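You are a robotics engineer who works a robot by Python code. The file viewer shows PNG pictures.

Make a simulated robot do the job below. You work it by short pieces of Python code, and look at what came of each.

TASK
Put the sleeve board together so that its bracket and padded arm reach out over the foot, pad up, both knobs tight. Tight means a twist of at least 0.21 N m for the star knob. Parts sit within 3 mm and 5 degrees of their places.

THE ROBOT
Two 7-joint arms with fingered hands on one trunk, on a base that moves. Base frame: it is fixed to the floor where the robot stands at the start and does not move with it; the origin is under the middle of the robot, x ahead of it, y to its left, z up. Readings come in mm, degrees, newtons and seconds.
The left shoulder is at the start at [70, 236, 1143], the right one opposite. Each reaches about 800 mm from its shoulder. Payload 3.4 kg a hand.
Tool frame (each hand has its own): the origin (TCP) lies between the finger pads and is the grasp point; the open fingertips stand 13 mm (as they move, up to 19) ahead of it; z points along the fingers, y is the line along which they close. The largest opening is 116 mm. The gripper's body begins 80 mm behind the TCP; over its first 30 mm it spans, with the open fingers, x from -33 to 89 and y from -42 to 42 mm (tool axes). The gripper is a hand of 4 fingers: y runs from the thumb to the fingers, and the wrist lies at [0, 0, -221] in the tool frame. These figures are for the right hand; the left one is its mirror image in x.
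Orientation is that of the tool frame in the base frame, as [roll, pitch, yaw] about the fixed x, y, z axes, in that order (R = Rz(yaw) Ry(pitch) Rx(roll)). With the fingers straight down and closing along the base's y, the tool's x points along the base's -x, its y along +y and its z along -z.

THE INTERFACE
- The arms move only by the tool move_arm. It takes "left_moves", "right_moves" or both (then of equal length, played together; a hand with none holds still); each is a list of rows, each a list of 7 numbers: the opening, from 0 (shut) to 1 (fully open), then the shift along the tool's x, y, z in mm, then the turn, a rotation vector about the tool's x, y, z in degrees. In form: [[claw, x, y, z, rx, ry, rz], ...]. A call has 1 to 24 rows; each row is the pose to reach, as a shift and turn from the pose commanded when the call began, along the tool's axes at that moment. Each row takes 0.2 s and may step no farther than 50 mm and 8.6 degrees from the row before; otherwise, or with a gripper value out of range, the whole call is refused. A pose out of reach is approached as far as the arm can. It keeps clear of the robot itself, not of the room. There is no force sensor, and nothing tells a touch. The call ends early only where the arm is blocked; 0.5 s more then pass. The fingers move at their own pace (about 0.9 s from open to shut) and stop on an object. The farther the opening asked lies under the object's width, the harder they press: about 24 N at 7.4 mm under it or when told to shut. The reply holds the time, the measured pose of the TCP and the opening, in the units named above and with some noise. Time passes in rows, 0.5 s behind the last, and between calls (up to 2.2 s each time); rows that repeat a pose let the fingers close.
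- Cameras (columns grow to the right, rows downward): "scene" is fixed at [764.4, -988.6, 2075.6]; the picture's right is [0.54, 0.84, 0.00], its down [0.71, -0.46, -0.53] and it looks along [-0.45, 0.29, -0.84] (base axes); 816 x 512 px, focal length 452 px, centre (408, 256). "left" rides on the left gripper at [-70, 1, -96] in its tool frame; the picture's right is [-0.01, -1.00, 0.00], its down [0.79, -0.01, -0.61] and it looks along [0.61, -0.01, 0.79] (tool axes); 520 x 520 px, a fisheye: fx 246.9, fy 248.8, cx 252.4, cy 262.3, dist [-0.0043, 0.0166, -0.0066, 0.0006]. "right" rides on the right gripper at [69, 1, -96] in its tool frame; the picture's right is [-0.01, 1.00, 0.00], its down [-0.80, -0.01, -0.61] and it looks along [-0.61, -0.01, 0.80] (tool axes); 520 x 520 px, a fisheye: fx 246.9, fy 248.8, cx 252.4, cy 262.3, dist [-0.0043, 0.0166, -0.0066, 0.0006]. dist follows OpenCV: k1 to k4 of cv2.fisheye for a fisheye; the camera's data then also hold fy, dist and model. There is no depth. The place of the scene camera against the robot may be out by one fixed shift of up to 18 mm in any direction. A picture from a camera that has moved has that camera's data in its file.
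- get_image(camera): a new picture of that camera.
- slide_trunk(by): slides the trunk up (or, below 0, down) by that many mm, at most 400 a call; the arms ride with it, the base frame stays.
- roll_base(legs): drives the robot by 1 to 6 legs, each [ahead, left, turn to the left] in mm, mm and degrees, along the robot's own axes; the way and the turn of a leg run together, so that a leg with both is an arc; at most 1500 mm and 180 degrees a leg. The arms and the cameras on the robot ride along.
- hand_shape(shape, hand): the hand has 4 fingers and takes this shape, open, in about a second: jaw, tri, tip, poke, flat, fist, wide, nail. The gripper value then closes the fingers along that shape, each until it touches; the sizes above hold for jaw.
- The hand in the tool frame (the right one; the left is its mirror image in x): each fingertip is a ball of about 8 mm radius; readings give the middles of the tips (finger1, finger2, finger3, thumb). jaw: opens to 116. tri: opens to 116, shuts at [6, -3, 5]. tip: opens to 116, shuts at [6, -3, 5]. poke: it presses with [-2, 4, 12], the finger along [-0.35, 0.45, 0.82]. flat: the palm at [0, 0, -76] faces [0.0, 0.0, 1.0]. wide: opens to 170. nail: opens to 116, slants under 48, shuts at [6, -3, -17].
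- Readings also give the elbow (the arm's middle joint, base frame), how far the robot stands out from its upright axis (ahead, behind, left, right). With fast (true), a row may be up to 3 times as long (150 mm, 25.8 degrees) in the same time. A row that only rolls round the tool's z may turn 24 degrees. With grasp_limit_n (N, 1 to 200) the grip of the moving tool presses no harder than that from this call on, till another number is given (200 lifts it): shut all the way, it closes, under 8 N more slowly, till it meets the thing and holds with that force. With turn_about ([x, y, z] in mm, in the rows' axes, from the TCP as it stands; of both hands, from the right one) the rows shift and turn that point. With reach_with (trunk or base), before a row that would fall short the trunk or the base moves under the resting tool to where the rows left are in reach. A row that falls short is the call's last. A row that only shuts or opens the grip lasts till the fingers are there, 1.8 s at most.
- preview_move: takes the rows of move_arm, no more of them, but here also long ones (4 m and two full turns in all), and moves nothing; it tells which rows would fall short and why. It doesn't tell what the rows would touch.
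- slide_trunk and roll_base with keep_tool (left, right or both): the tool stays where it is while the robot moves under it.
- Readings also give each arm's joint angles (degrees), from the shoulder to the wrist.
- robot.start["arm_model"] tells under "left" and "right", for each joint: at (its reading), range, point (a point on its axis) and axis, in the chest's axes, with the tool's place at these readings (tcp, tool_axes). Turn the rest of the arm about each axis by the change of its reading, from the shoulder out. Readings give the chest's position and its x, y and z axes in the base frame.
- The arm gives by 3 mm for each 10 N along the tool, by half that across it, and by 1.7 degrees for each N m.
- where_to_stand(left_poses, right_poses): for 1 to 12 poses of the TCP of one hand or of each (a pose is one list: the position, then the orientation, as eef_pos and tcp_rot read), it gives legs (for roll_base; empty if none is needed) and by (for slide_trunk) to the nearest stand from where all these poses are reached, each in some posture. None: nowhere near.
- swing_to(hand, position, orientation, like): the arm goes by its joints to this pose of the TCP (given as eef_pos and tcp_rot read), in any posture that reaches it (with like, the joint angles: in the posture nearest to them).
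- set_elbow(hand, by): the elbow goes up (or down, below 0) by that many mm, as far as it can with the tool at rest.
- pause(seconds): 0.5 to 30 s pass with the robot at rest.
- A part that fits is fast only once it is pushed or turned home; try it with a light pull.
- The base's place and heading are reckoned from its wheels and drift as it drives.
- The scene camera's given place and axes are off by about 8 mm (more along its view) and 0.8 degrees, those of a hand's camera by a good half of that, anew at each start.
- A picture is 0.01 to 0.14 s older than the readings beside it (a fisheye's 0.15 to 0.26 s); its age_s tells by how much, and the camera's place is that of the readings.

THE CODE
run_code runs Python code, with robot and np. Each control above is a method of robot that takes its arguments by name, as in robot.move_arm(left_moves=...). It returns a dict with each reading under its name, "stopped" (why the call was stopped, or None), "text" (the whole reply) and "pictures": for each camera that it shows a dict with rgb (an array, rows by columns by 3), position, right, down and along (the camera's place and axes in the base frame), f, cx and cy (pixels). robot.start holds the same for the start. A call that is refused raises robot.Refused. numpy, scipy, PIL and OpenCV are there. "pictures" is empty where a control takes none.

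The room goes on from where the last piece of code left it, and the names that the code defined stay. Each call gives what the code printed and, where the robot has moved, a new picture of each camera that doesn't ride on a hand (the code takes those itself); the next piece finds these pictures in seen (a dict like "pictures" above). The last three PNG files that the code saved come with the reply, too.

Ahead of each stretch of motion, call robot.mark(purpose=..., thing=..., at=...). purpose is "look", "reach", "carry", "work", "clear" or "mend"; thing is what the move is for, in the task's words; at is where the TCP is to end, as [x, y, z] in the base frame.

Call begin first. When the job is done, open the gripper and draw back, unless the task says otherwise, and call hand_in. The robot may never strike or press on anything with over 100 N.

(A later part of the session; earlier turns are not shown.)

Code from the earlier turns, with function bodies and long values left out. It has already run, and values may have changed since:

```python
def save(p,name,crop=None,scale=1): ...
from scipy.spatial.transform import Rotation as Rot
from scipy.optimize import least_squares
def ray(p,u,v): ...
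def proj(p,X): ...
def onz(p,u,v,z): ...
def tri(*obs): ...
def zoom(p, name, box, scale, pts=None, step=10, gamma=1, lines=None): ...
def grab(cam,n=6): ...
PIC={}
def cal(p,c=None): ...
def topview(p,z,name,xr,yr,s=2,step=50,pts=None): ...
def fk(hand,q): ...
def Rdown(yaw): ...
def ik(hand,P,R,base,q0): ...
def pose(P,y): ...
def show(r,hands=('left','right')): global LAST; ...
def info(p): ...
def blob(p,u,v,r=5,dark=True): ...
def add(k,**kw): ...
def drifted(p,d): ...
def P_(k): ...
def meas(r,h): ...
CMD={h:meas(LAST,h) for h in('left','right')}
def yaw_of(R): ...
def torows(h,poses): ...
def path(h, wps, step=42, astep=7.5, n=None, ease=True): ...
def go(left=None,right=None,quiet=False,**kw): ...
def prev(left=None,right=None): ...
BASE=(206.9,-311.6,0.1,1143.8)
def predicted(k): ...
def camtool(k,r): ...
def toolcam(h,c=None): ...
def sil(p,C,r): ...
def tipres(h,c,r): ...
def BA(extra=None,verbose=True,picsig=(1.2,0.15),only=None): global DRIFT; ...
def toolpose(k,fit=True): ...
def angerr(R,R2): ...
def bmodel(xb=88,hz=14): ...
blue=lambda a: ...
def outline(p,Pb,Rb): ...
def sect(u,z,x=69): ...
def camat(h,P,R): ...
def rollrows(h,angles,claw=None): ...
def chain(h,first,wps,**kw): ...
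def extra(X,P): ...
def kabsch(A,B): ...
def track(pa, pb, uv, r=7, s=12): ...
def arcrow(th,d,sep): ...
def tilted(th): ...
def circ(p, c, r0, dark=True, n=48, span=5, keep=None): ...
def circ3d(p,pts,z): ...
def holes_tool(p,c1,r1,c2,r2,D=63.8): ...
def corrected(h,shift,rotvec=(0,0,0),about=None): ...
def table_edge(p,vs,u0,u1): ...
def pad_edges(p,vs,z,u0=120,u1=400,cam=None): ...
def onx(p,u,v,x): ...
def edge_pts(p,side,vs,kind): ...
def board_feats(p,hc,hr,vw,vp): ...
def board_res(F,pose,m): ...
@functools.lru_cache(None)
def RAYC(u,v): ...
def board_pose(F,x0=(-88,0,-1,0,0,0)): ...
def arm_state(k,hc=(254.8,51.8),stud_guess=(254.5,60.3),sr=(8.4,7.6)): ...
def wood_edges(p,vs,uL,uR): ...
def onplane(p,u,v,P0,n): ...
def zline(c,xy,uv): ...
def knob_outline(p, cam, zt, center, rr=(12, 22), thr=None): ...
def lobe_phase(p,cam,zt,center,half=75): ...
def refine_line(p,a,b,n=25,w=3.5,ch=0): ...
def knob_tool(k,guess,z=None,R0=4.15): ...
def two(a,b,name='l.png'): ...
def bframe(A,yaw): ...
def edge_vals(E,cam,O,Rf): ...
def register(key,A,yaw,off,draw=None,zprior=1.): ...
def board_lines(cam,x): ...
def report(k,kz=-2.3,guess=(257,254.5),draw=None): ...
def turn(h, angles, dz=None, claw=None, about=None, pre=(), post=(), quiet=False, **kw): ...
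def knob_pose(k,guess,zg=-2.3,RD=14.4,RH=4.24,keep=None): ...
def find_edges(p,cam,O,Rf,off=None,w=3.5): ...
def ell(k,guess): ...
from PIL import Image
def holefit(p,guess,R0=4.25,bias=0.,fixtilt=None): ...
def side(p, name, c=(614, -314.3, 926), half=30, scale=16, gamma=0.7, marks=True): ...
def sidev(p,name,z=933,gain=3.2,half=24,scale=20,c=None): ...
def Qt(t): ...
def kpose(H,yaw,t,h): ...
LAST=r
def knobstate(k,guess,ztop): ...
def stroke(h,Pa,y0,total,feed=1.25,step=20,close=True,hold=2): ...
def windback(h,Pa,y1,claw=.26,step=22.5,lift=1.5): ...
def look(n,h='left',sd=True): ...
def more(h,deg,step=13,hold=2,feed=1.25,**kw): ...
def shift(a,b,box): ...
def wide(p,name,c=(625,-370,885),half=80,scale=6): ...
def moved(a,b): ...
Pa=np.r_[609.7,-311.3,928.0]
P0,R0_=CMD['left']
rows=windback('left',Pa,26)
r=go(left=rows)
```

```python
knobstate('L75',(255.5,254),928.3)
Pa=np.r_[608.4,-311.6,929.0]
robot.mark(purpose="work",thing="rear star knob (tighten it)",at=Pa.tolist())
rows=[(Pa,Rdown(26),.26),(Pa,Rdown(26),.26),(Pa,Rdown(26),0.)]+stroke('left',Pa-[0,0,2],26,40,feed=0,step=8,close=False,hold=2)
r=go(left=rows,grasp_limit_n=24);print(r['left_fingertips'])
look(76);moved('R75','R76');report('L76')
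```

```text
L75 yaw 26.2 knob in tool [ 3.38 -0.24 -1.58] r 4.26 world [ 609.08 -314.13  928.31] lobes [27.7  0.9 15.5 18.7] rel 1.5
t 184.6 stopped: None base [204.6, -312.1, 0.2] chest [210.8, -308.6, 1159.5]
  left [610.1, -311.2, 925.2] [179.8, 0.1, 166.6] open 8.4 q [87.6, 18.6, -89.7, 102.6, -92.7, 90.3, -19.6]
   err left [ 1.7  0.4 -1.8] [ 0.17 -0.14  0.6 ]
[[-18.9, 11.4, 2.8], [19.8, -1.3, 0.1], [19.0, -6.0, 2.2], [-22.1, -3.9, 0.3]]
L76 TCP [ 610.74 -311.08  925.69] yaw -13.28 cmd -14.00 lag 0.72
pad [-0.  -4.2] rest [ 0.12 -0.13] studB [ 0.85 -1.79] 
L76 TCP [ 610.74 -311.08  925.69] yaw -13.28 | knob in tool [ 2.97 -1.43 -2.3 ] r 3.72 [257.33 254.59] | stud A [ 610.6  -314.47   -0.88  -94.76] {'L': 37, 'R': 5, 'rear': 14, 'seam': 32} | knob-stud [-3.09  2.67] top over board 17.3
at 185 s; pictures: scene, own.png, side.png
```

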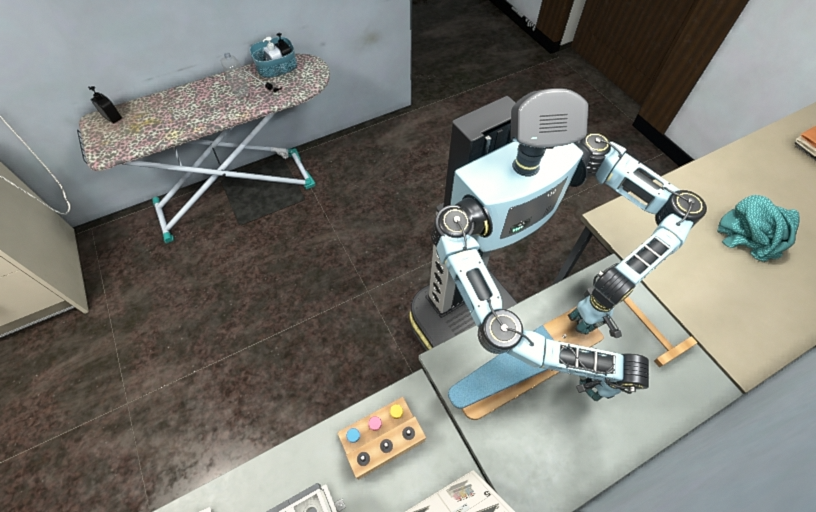

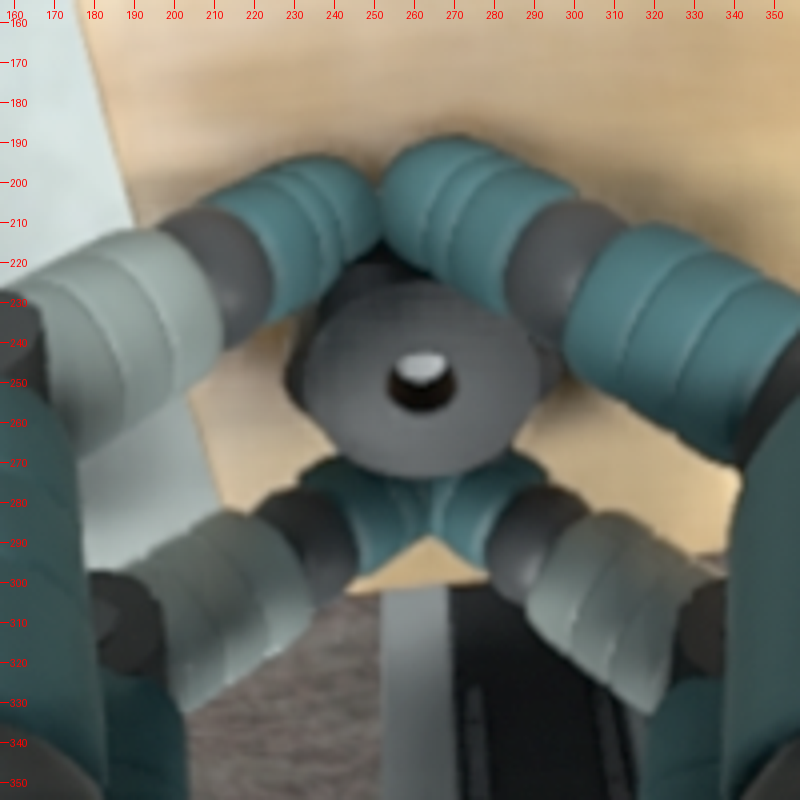

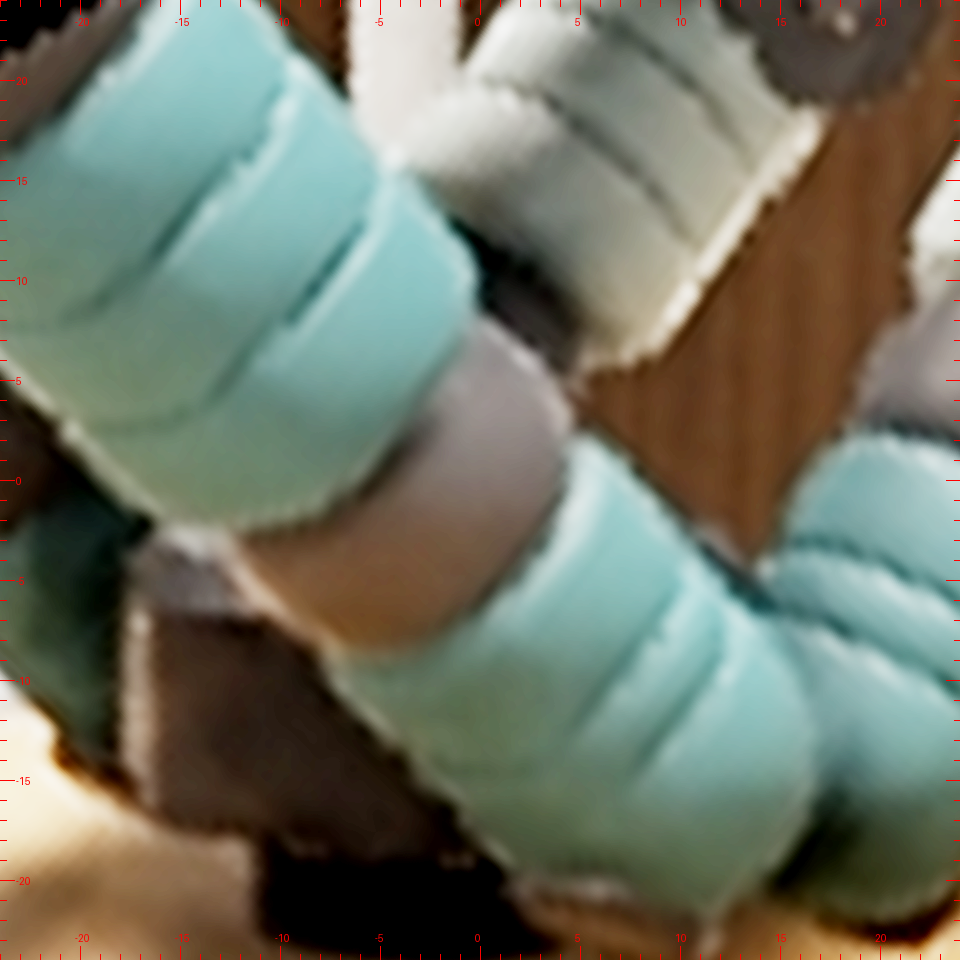

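```python
P0,R0_=CMD['left'];y_before=(yaw_of(toolpose('L76',False)[1]),LAST['left_tcp_rot'][2],LAST['left_joint angles'])
robot.mark(purpose="clear",thing="rear star knob",at=(P0+[0,0,2]).tolist())
r=go(left=[(P0+[0,0,2],R0_,.26)]*3)
look(77);print(y_before,r['left_tcp_rot'][2],r['left_joint angles'])
knobstate('L77',(260,249),928.3)
SB=np.array([606.3,-377.3,924.3])
RL=Rdown(0)@Rot.from_euler('x',10,degrees=True).as_matrix();PL=np.array([650,-212,863.])
q=camat('left',PL,RL);print(RL[:,2],q['position'],proj(q,SB),proj(q,SB+[0,0,22]),proj(q,SB-[0,0,15]),np.linalg.norm(q['position']-SB))
print(ik('left',PL,RL,BASE,np.array(r['left_joint angles'])))
print(ik('right',[608.4,-378.5,948],Rdown(147),BASE,np.array([85,18,-88,100,92,-92,-160.])))
Image.fromarray(PIC['L77']['rgb']).resize((1040,1040)).save('l77.png')
```

```text
t 185.8 stopped: None base [204.6, -312.2, 0.2] chest [210.8, -310.1, 1160.1]
  left [610.4, -312.0, 928.3] [179.9, 0.1, 166.1] open 30.7 q [87.8, 18.6, -89.3, 102.4, -92.3, 90.4, -20.2]
   err left [ 2.  -0.4 -0.7] [ 0.07 -0.12  0.1 ]
L77 TCP [ 611.76 -312.72  929.38] yaw -13.79 cmd -14.00 lag 0.21
(-13.278933675957072, 166.6, [87.6, 18.6, -89.7, 102.6, -92.7, 90.3, -19.6]) 166.1 [87.8, 18.6, -89.3, 102.4, -92.3, 90.4, -20.2]
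L77 yaw -13.8 knob in tool [ 1.92 -2.17  1.08] r 3.45 world [ 609.37 -314.36  928.3 ] lobes [16.   0.8 13.8 17.1] rel 29.8
[-0.   -0.17 -0.98] [ 718.19 -192.68  962.79] [484.66 325.45] [500.86 346.87] [473.57 311.72] 219.28252822058425
(array([ 79.98,  41.58, -89.53, 105.8 , -94.41,  77.26, -26.24]), 8.337757648233908e-05, array([ 493.75,   87.01, 1105.2 ]))
(array([  89.37,   32.79,  -85.  ,  111.15,   91.35,  -94.47, -158.49]), 6.0942965667619605e-05, array([ 520.04, -669.24, 1145.08]))
at 186 s; pictures: scene, own.png, side.png, l77.png
```

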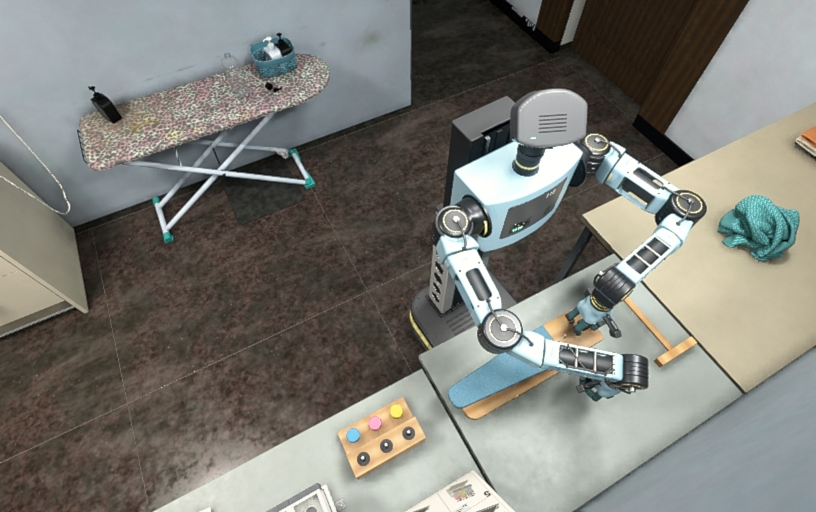

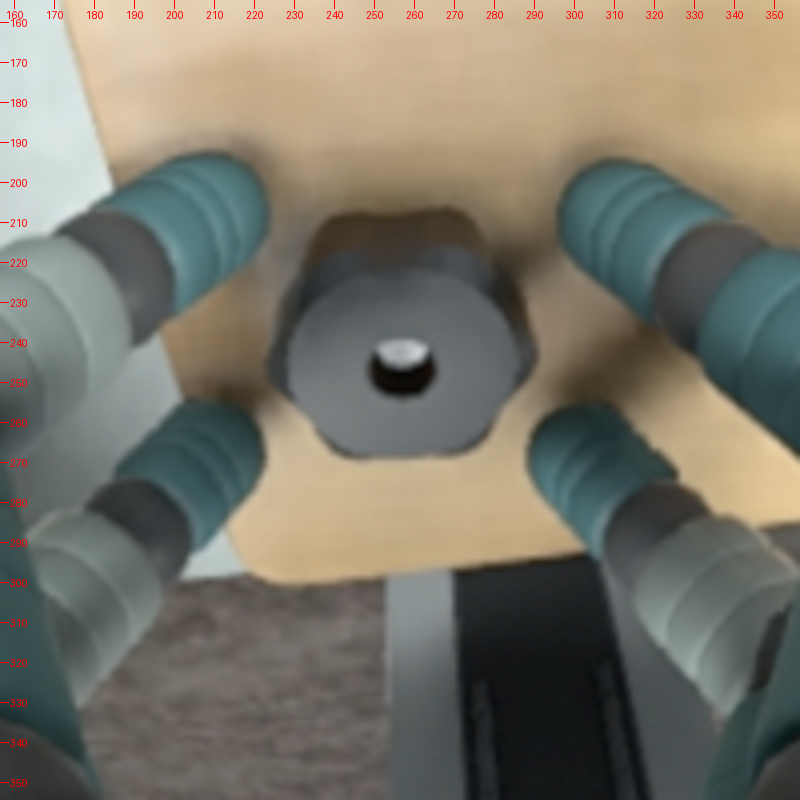

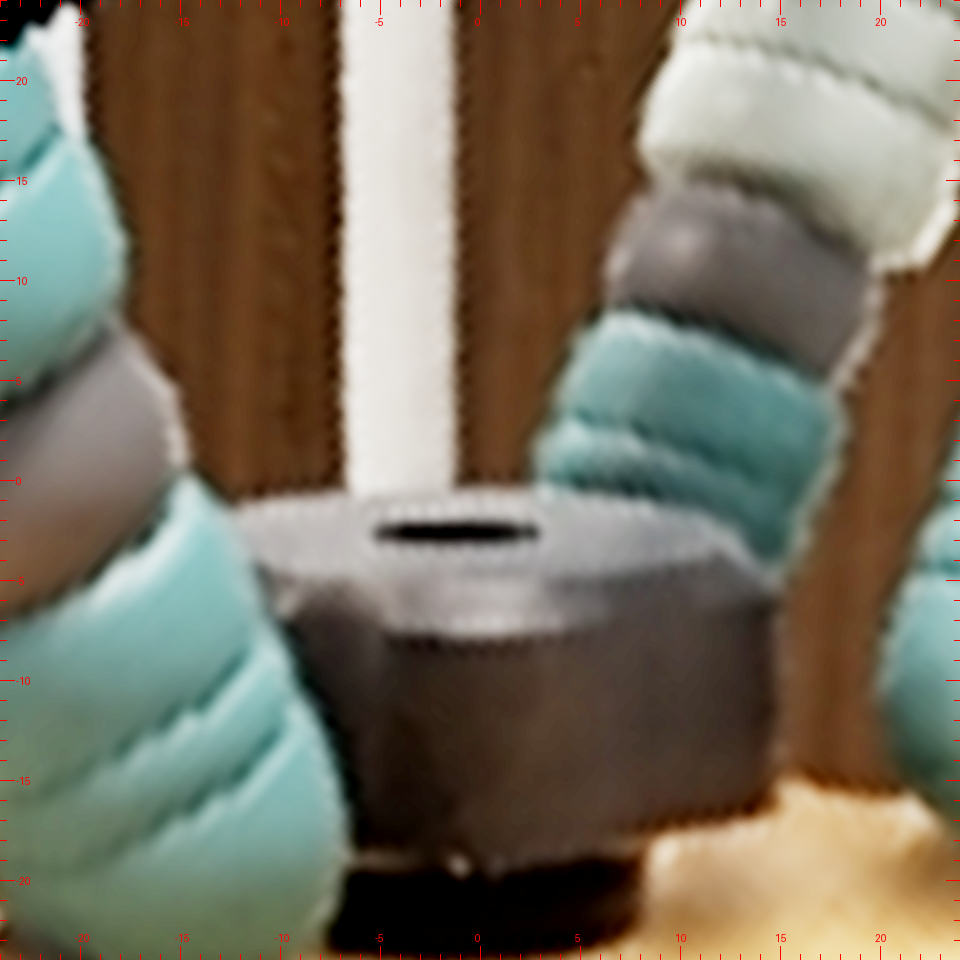

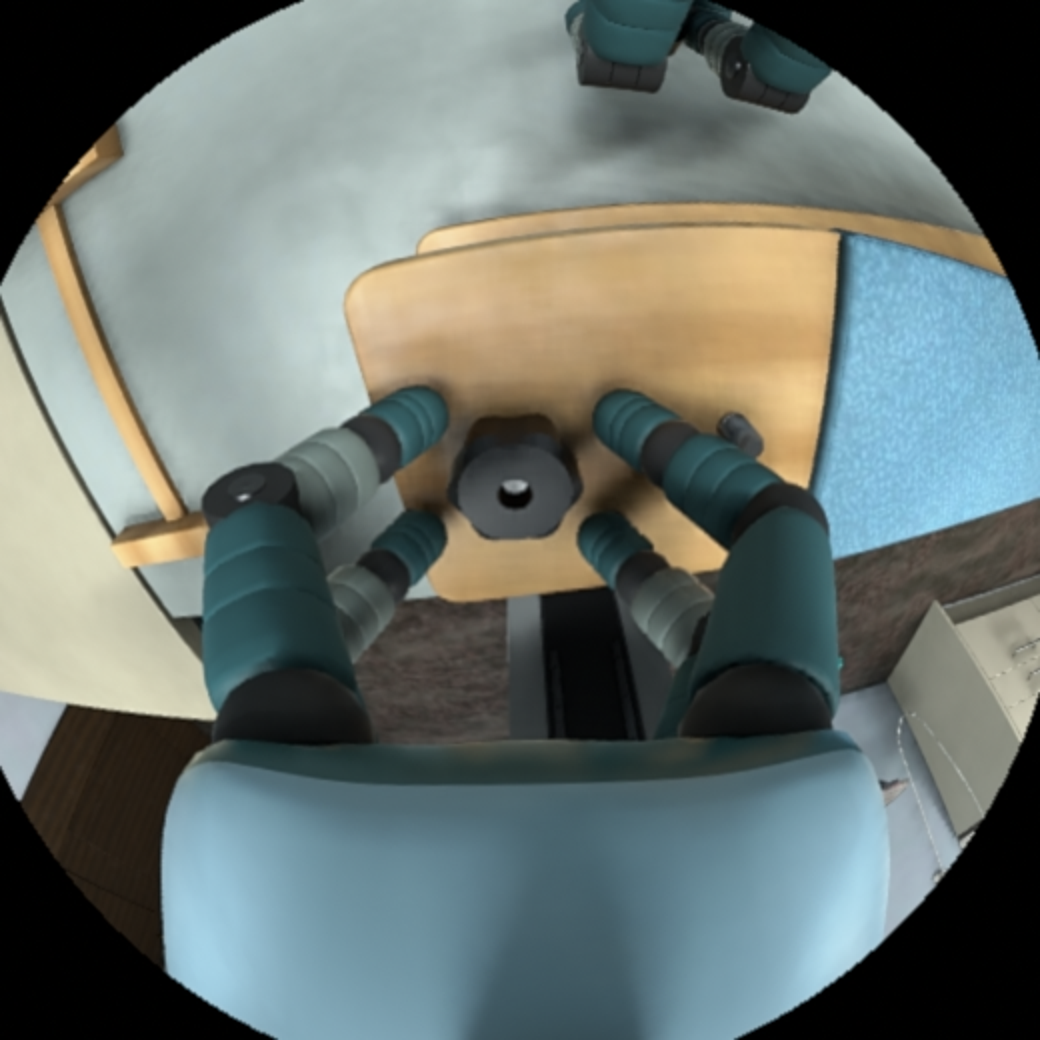

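```python
Image.fromarray(np.hstack([wide(PIC['R45'],None),wide(PIC['R77'],None)])).save('wide2.png')
ims=[side(PIC[k],None,c=(608,-378,918),half=14,scale=22,gamma=1)[0] for k in('R45','R70','R77')]
Image.fromarray(np.hstack(ims)).save('sB2.png')
Image.fromarray(PIC['R77']['rgb']).resize((1040,1040)).save('r77.png')
```

```text
at 186 s; pictures: wide2.png, sB2.png, r77.png
```

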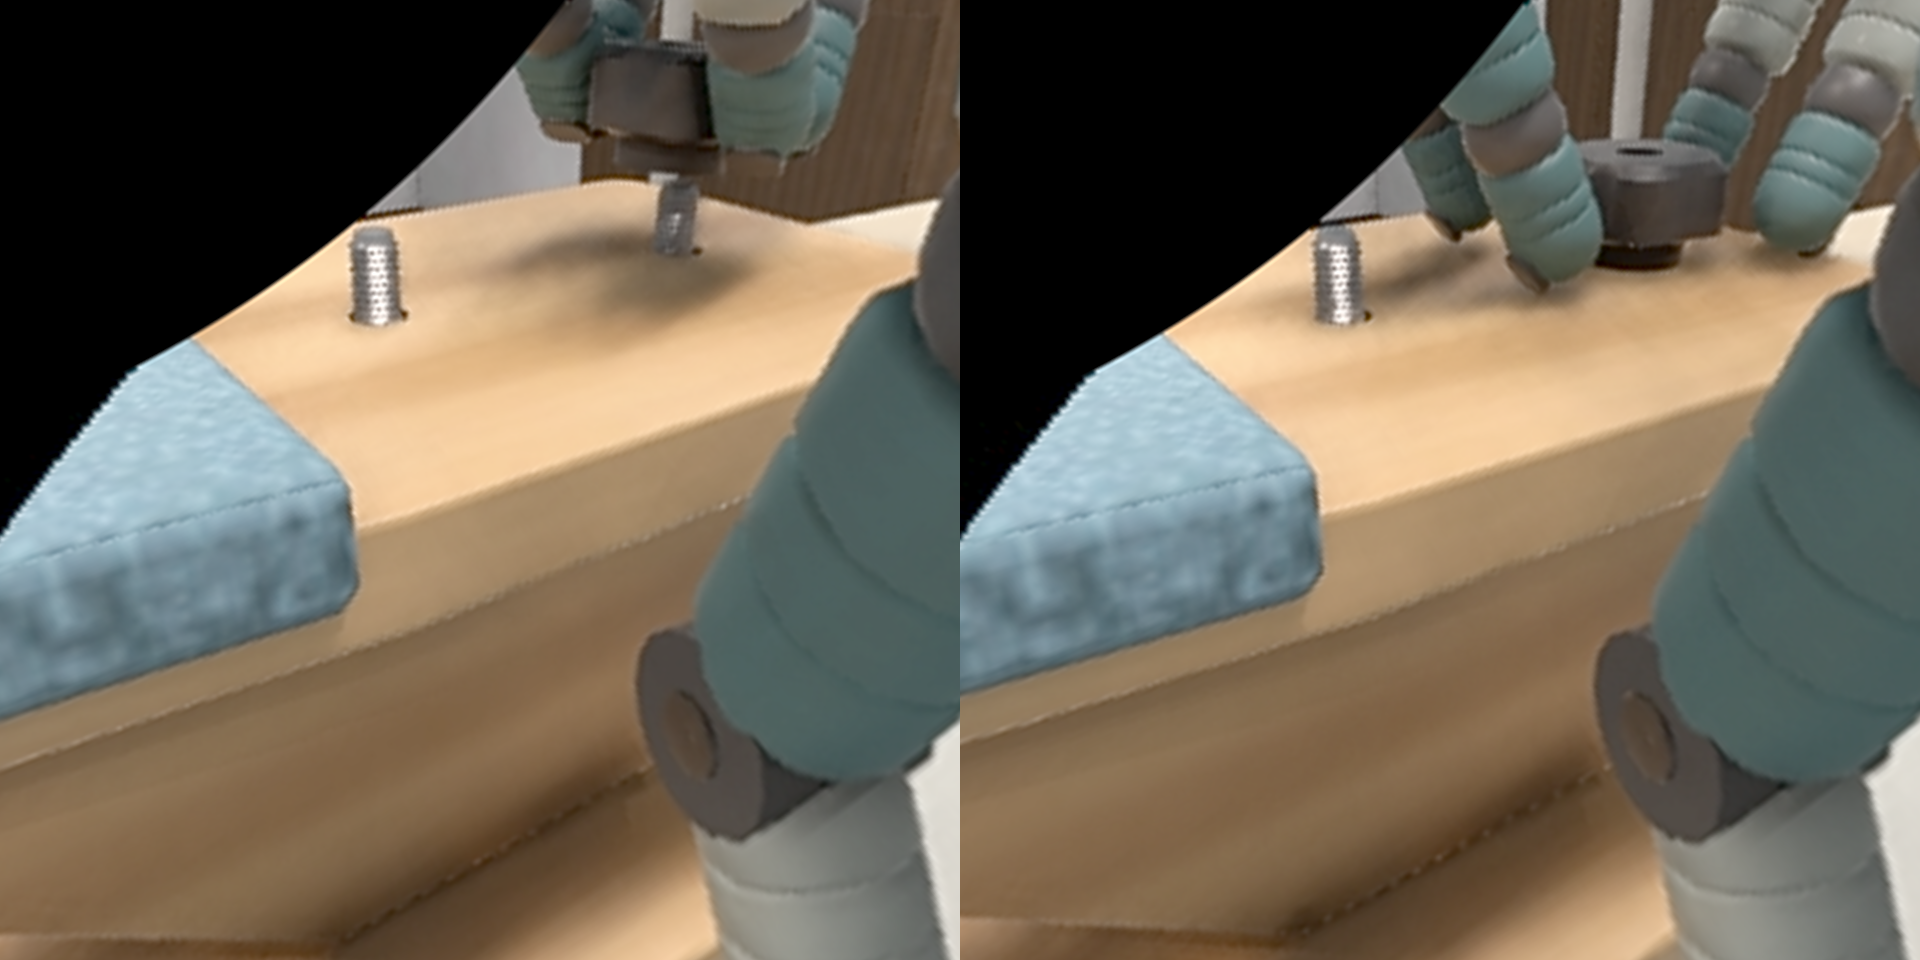

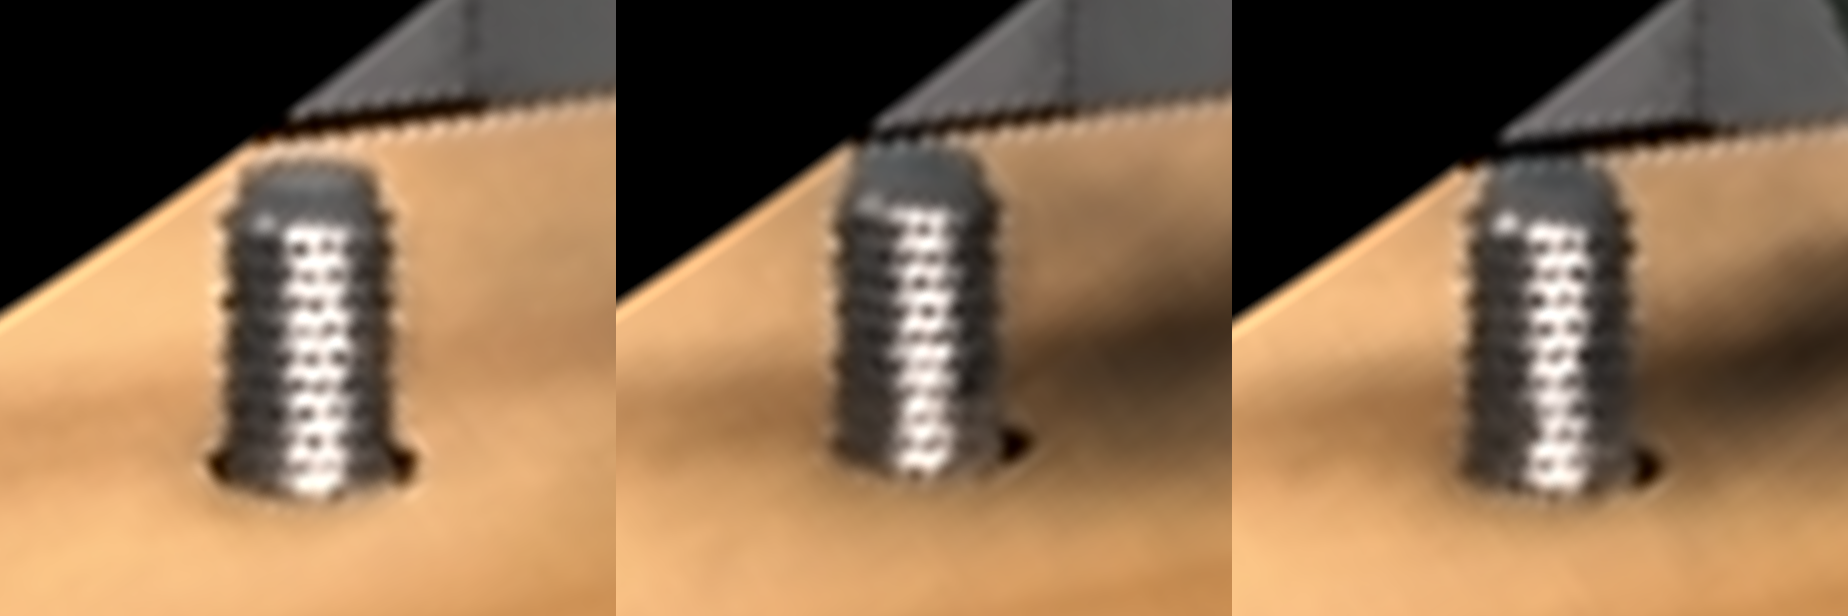

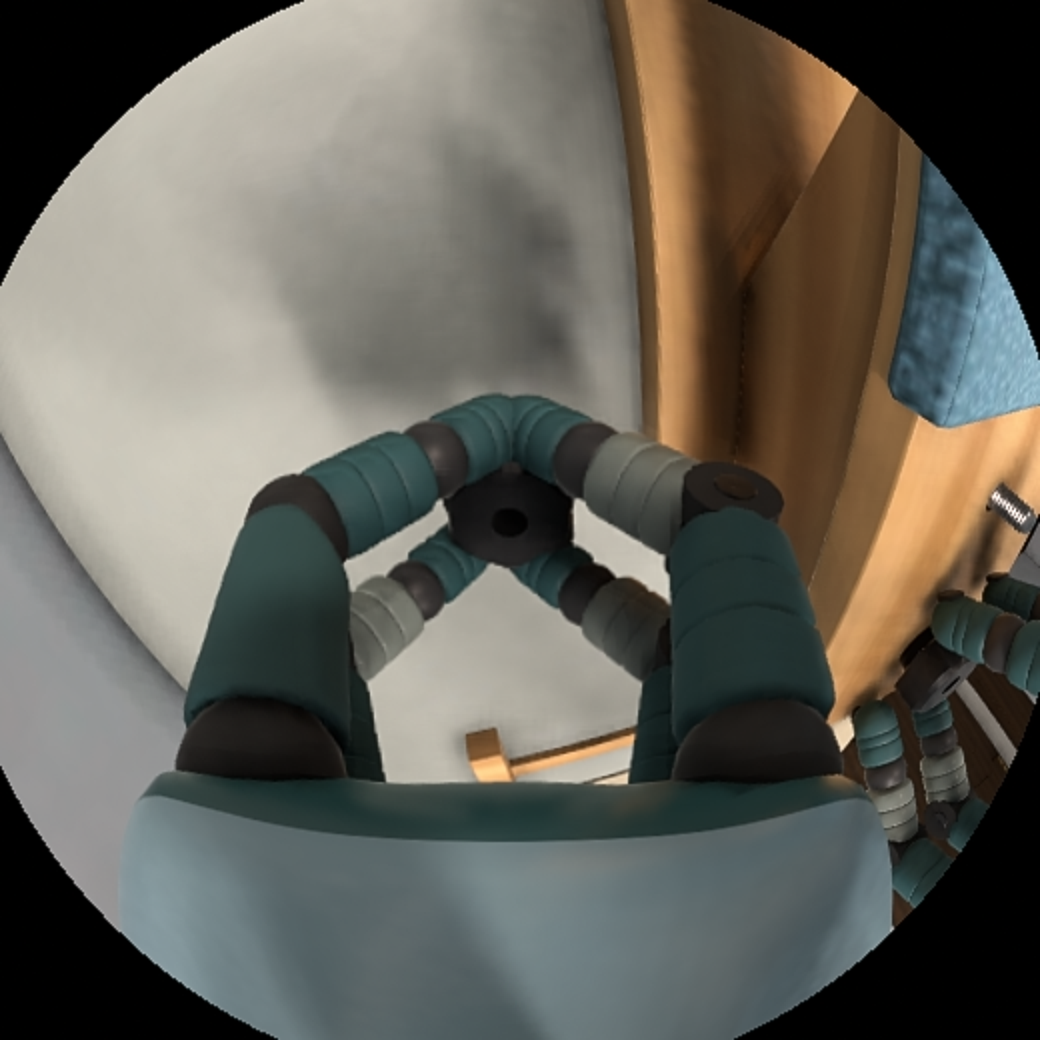

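```python
P0,R0_=CMD['left']
pl=path('left',[(P0+[0,0,27],R0_,.26),((628,-258,960),-8,.26),((647,-217,928),Rdown(-2)@Rot.from_euler('x',7,degrees=True).as_matrix(),.2),(PL,RL,.1)],step=30)
PB=np.array([608.4,-378.5,949.])
pr=path('right',[((735,-387,930),Rdown(92)@Rot.from_euler('x',-5,degrees=True).as_matrix(),0.),((685,-384,960),118,0.),((622,-380,958),142,0.),(PB,147,0.)],step=32)
pr=[CMD['right']+(0.,)]*2+pr;pr+=[pr[-1]]*2
for i in range(len(pr)):
    a=pl[min(i,len(pl)-1)];b=pr[i];print(i,a[0].round(),round(yaw_of(a[1])),b[0].round(),round(yaw_of(b[1])))
prev(left=pl+[pl[-1]]*(len(pr)-len(pl)),right=pr)
```

```text
0 [ 608. -312.  944.] -14 [ 738. -387.  866.] 77
1 [ 614. -295.  959.] -12 [ 738. -387.  866.] 77
2 [ 624. -268.  960.] -9 [ 738. -387.  881.] 80
3 [ 635. -241.  955.] -6 [ 737. -387.  912.] 86
4 [ 645. -220.  936.] -3 [ 734. -387.  932.] 93
5 [ 649. -214.  907.] -1 [ 726. -387.  945.] 100
6 [ 650. -212.  878.] 0 [ 711. -386.  954.] 107
7 [ 650. -212.  863.] 0 [ 693. -385.  959.] 114
8 [ 650. -212.  863.] 0 [ 676. -383.  960.] 122
9 [ 650. -212.  863.] 0 [ 658. -382.  960.] 129
10 [ 650. -212.  863.] 0 [ 638. -381.  959.] 136
11 [ 650. -212.  863.] 0 [ 618. -380.  957.] 143
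12 [ 650. -212.  863.] 0 [ 608. -378.  949.] 147
13 [ 650. -212.  863.] 0 [ 608. -378.  949.] 147
14 [ 650. -212.  863.] 0 [ 608. -378.  949.] 147
every row is in reach
left fingertips at the last pose, as now bent (base frame): [[671.0, -190.0, 854.0], [633.0, -190.0, 854.0], [633.0, -237.0, 862.0], [670.0, -237.0, 862.0]]
right fingertips at the last pose, as now bent (base frame): [[622.0, -392.0, 947.0], [588.0, -375.0, 947.0], [599.0, -358.0, 946.0], [626.0, -386.0, 948.0]]
at 186 s; pictures: scene
```

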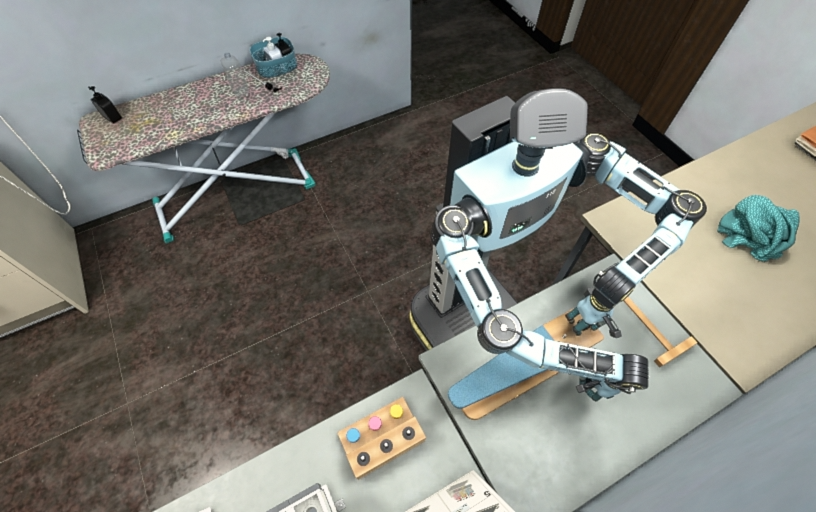

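```python
pl2=[(P0+[0,0,11],R0_,.26),(P0+[0,1,27],R0_,.26)]+pl[1:]
pr2=[pr[0]]+pr
robot.mark(purpose="carry",thing="front star knob to its stud (left hand draws back)",at=PB.tolist())
r=go(left=pl2,right=pr2);print(r['right_fingertips'])
PIC['R78']=grab('right',10);PIC['L78']=grab('left',20)
report('R78',kz=-1.3,guess=(253.3,260.6),draw='r78.png');print(holefit(PIC['R78'],(253.3,260.6)))
I,rt=sidev(PIC['L78'],'side.png',c=(606.3,-377.3,933));print(rt)
Image.fromarray(PIC['L78']['rgb']).resize((1040,1040)).save('l78.png')
```

```text
t 189.9 stopped: None base [204.6, -312.1, 0.2] chest [209.9, -310.0, 1162.2]
  left [650.8, -212.7, 860.6] [-170.4, 0.0, 180.0] open 12.3 q [77.5, 41.7, -89.7, 106.2, -97.1, 76.1, -25.8]
  right [608.6, -378.8, 948.6] [179.9, 0.2, -33.1] open 6.8 q [84.1, 32.8, -82.1, 112.7, 87.2, -96.2, -157.4]
   err left [ 0.8 -0.7 -2.4] [ 0.4 -0.  -0. ]
   err right [ 0.2 -0.3 -0.4] [ 0.03  0.22 -0.1 ]
[[18.9, 3.0, 1.7], [-18.9, 7.9, 1.6], [-19.1, -12.7, 2.9], [18.9, -4.2, 0.6]]
R78 TCP [ 608.31 -380.27  949.35] yaw 146.96 | knob in tool [-2.75  0.9  -1.3 ] r 4.29 [253.77 260.8 ] | stud A [ 614.38 -314.96   -2.66  -95.02] {'L': 37, 'R': 10, 'rear': 5, 'seam': 15} | knob-stud [ -8.86 -64.57] top over board 41.7
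(array([-2.15,  0.89, -2.12,  0.39,  4.01]), 0.073)
[-0.85  0.53  0.  ]
at 190 s; pictures: scene, r78.png, side.png, l78.png
```

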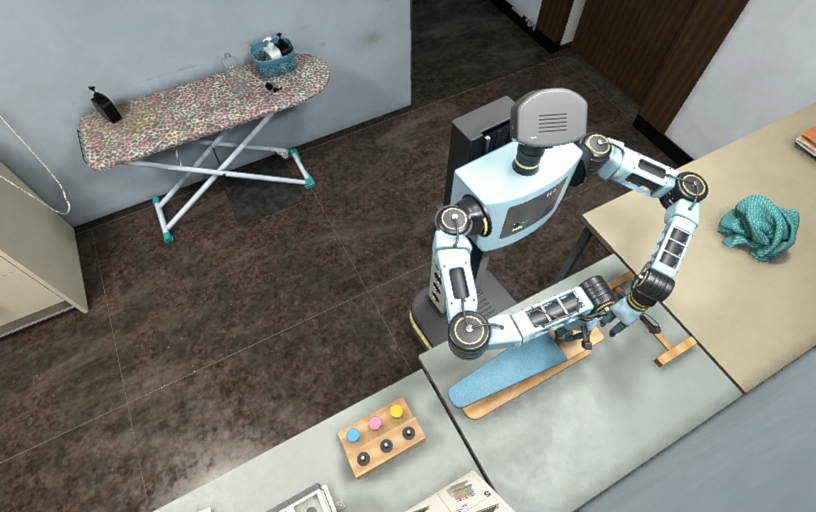

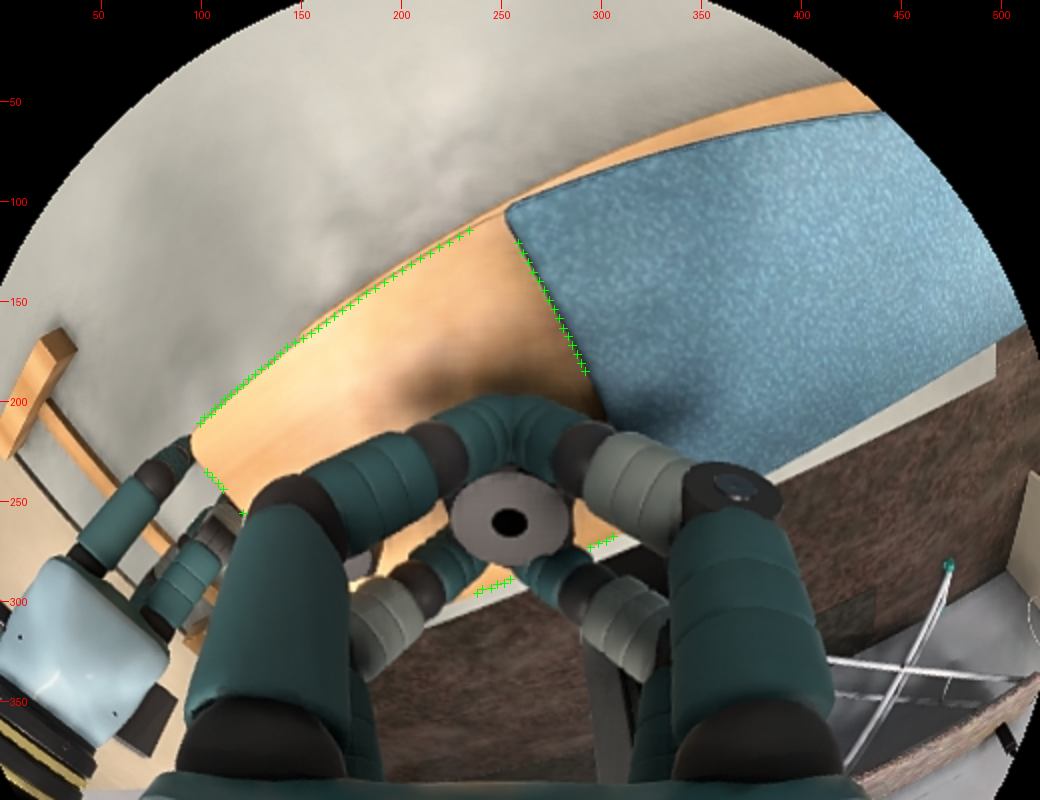

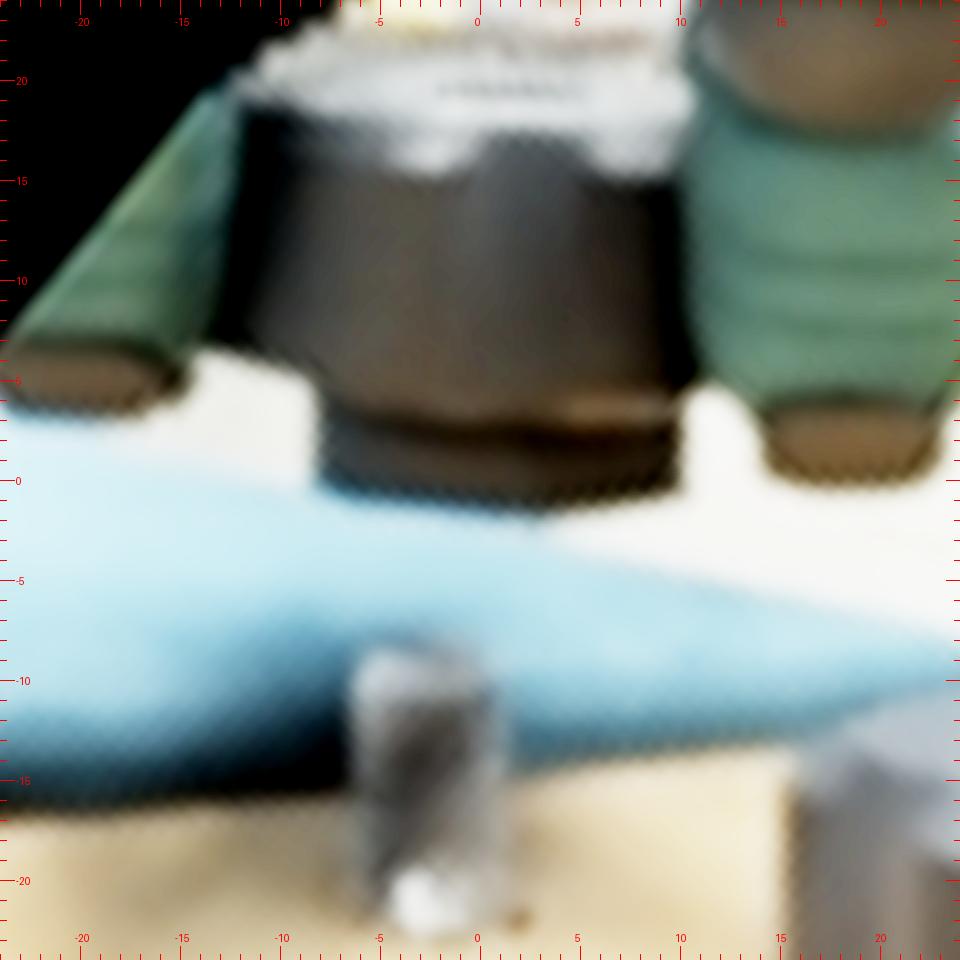

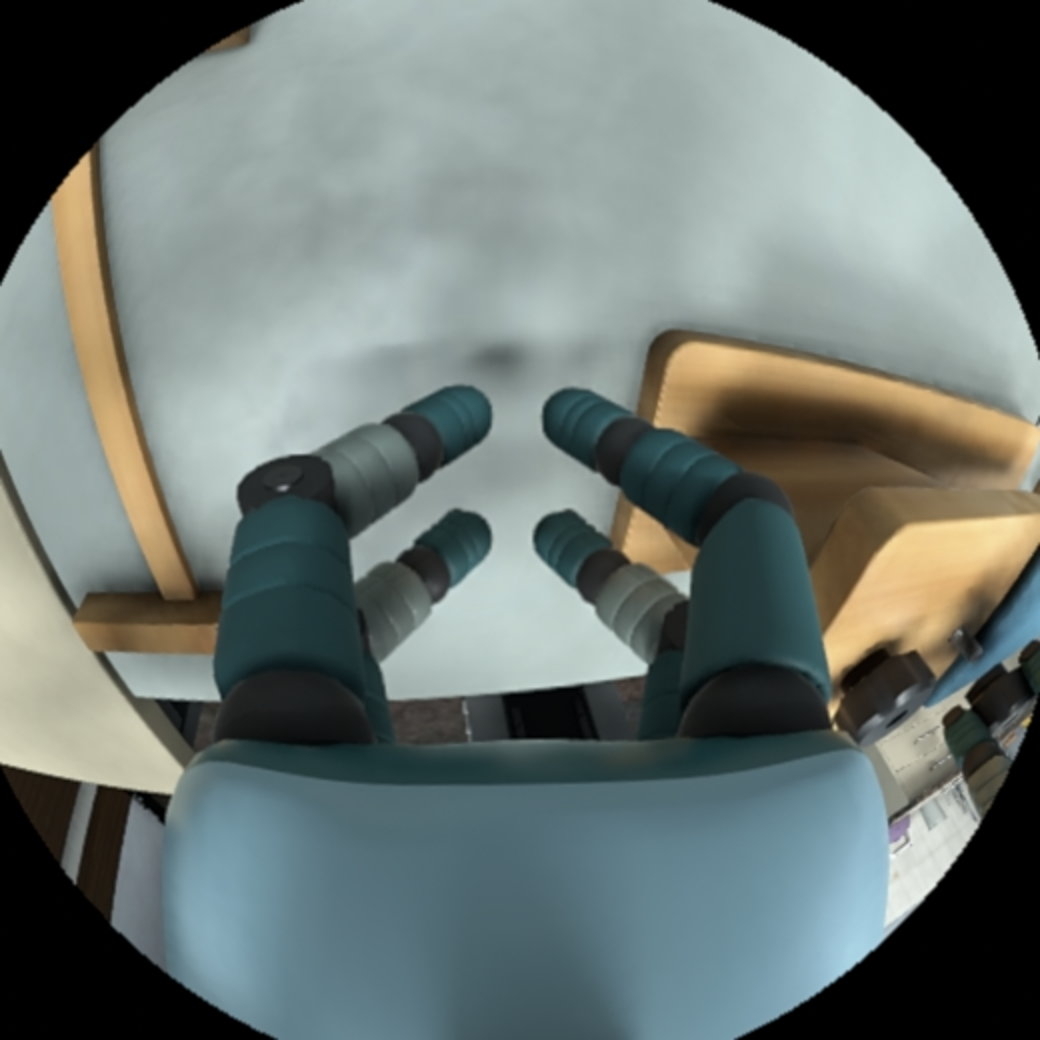

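```python
def topfit(p,guess,Rt=None,name=None,keep=None,dark=False,r0=(29,23.3)):
    t=toolcam(p['cam']);e=circ(p,guess,r0,dark=dark,span=2.5,n=96,keep=keep)
    h=circ(p,guess,(8.5,6.9),span=2.6,n=96);h=circ(p,h.mean(0),(8.5,6.9),span=1.8,n=96)
    D=np.array([ray(t,u,v)[1] for u,v in e]);Dh=np.array([ray(t,u,v)[1] for u,v in h]);o=t['position']
    def f(x):
        n=np.array([np.tan(np.radians(x[3])),np.tan(np.radians(x[4])),1]);n/=np.linalg.norm(n)
        g=lambda D:np.linalg.norm(o+D*(((x[:3]-o)@n)/(D@n))[:,None]-x[:3],axis=1)
        return np.r_[g(D)-(x[5] if Rt is None else Rt),(g(Dh)-x[6])*.5,(x[2]-ZK)*(10 if Rt is None else 0)]
    s=least_squares(f,[0,0,-2,0,0,14.3,4.25],loss='soft_l1',f_scale=.05)
    if name: zoom(p,name,(205,210,305,310),9,pts=e,gamma=.7)
    return s.x.round(2),np.abs(s.fun).mean().round(3)
ZK=toolpose('R33',False)[0][2]-798.2;print(ZK)
x,e=topfit(PIC['R33'],(248.7,255.3),name='a.png',keep=lambda a:np.sin(a)<.25);print(x,e)
PIC['R78']=grab('right',20)
print(topfit(PIC['R78'],(253.8,260.8),Rt=x[5],name='b.png'))
print(topfit(PIC['R78'],(253.8,260.8),Rt=x[5],keep=lambda a:abs(np.cos(a))<.85))
```

```text
-1.2744011201846206
[ 0.38 -1.65 -1.27  0.55  0.13 13.94  4.25] 0.052
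(array([-1.37,  0.88, -3.11,  1.61,  3.11, 13.84,  4.24]), 0.164)
(array([-1.59,  0.85, -2.77,  1.58,  2.25, 14.3 ,  4.24]), 0.173)
at 190 s; pictures: a.png, b.png
```

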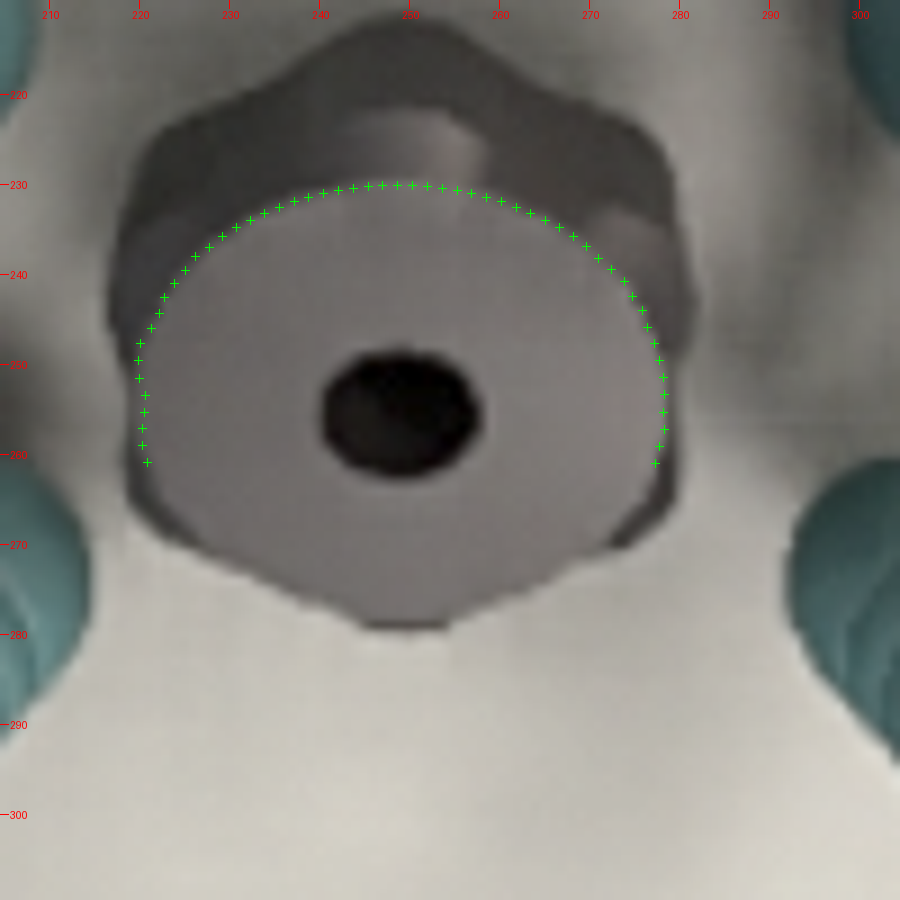

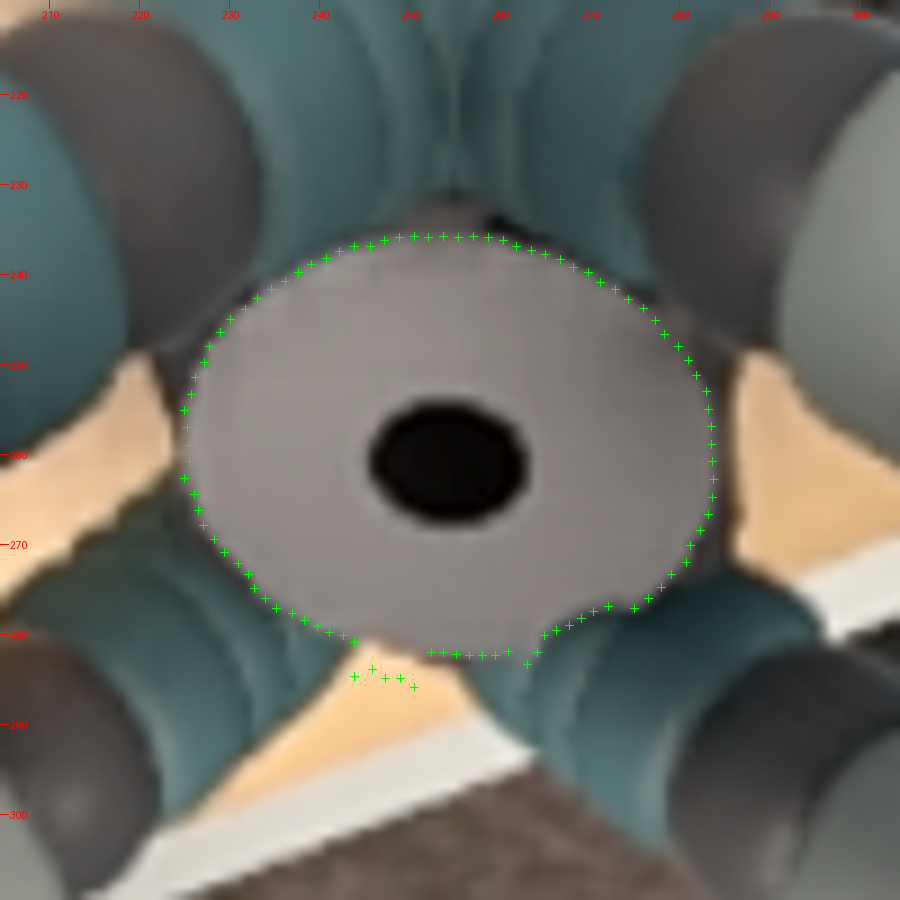

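```python
tR=np.array([2.2,2.8]);hR=np.array([-.7,1.9,17.4]);topR=np.array([-1.45,.87,-3.])
P0,R0_=CMD['right'];T=P0+R0_@topR
HR=T+[5.1,.6,-20.4-7.0];print(HR)
P1,R1=kpose(HR,147,tR,hR)
rows=path('right',[(P1,R1,0.)],n=3)+[(P1,R1,0.)]*2
robot.mark(purpose="carry",thing="front star knob onto its stud",at=P1.tolist())
r=go(right=rows)
def lookB(n,c=(608.5,-378.7,928)):
    PIC['R%d'%n]=grab('right',12);PIC['L%d'%n]=grab('left',20);k='R%d'%n
    P,R=toolpose(k,False);print(k,'yaw %.2f'%yaw_of(R),'cmd %.2f'%yaw_of(CMD['right'][1]),'lag %.2f'%((yaw_of(R)-yaw_of(CMD['right'][1])+180)%360-180))
    sidev(PIC['L%d'%n],'side.png',c=c,gain=2.2)
    zoom(PIC[k],'own.png',(153,160,353,360),4,gamma=.7)
def relB(k,kz=-3.,guess=(253.8,260.8),draw=None):
    kw,x=report(k,kz=kz,guess=guess,draw=draw);a=np.radians(x[3]+.85);B=x[:2]+63.9*np.array([np.cos(a),np.sin(a)]);d=kw[:2]-B
    print('   top-B',d,'across view %.2f along view %.2f'%(d@[-.85,.53],d@[-.53,-.85]))
lookB(79);relB('R79',draw='r79.png')
```

```text
[ 611.81 -377.84  924.6 ]
t 191.1 stopped: None base [204.6, -312.1, 0.2] chest [209.9, -310.1, 1162.2]
  right [614.5, -377.9, 942.5] [-177.2, 2.4, -33.0] open 6.8 q [82.3, 34.9, -81.2, 112.4, 86.9, -92.9, -159.9]
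   err right [ 1.  -0.2  0.5] [ 0.11  0.17 -0.05]
R79 yaw 146.95 cmd 146.95 lag 0.00
R79 TCP [ 614.03 -378.73  942.  ] yaw 146.95 | knob in tool [-1.48  0.89 -3.  ] r 4.20 [254.05 260.91] | stud A [ 611.85 -313.1    -4.17  -94.42] {'L': 37, 'rear': 3, 'seam': 9} | knob-stud [  0.48 -65.77] top over board 37.6
   top-B [ 4.46 -1.99] across view -4.84 along view -0.67
at 191 s; pictures: scene, side.png, own.png, r79.png
```

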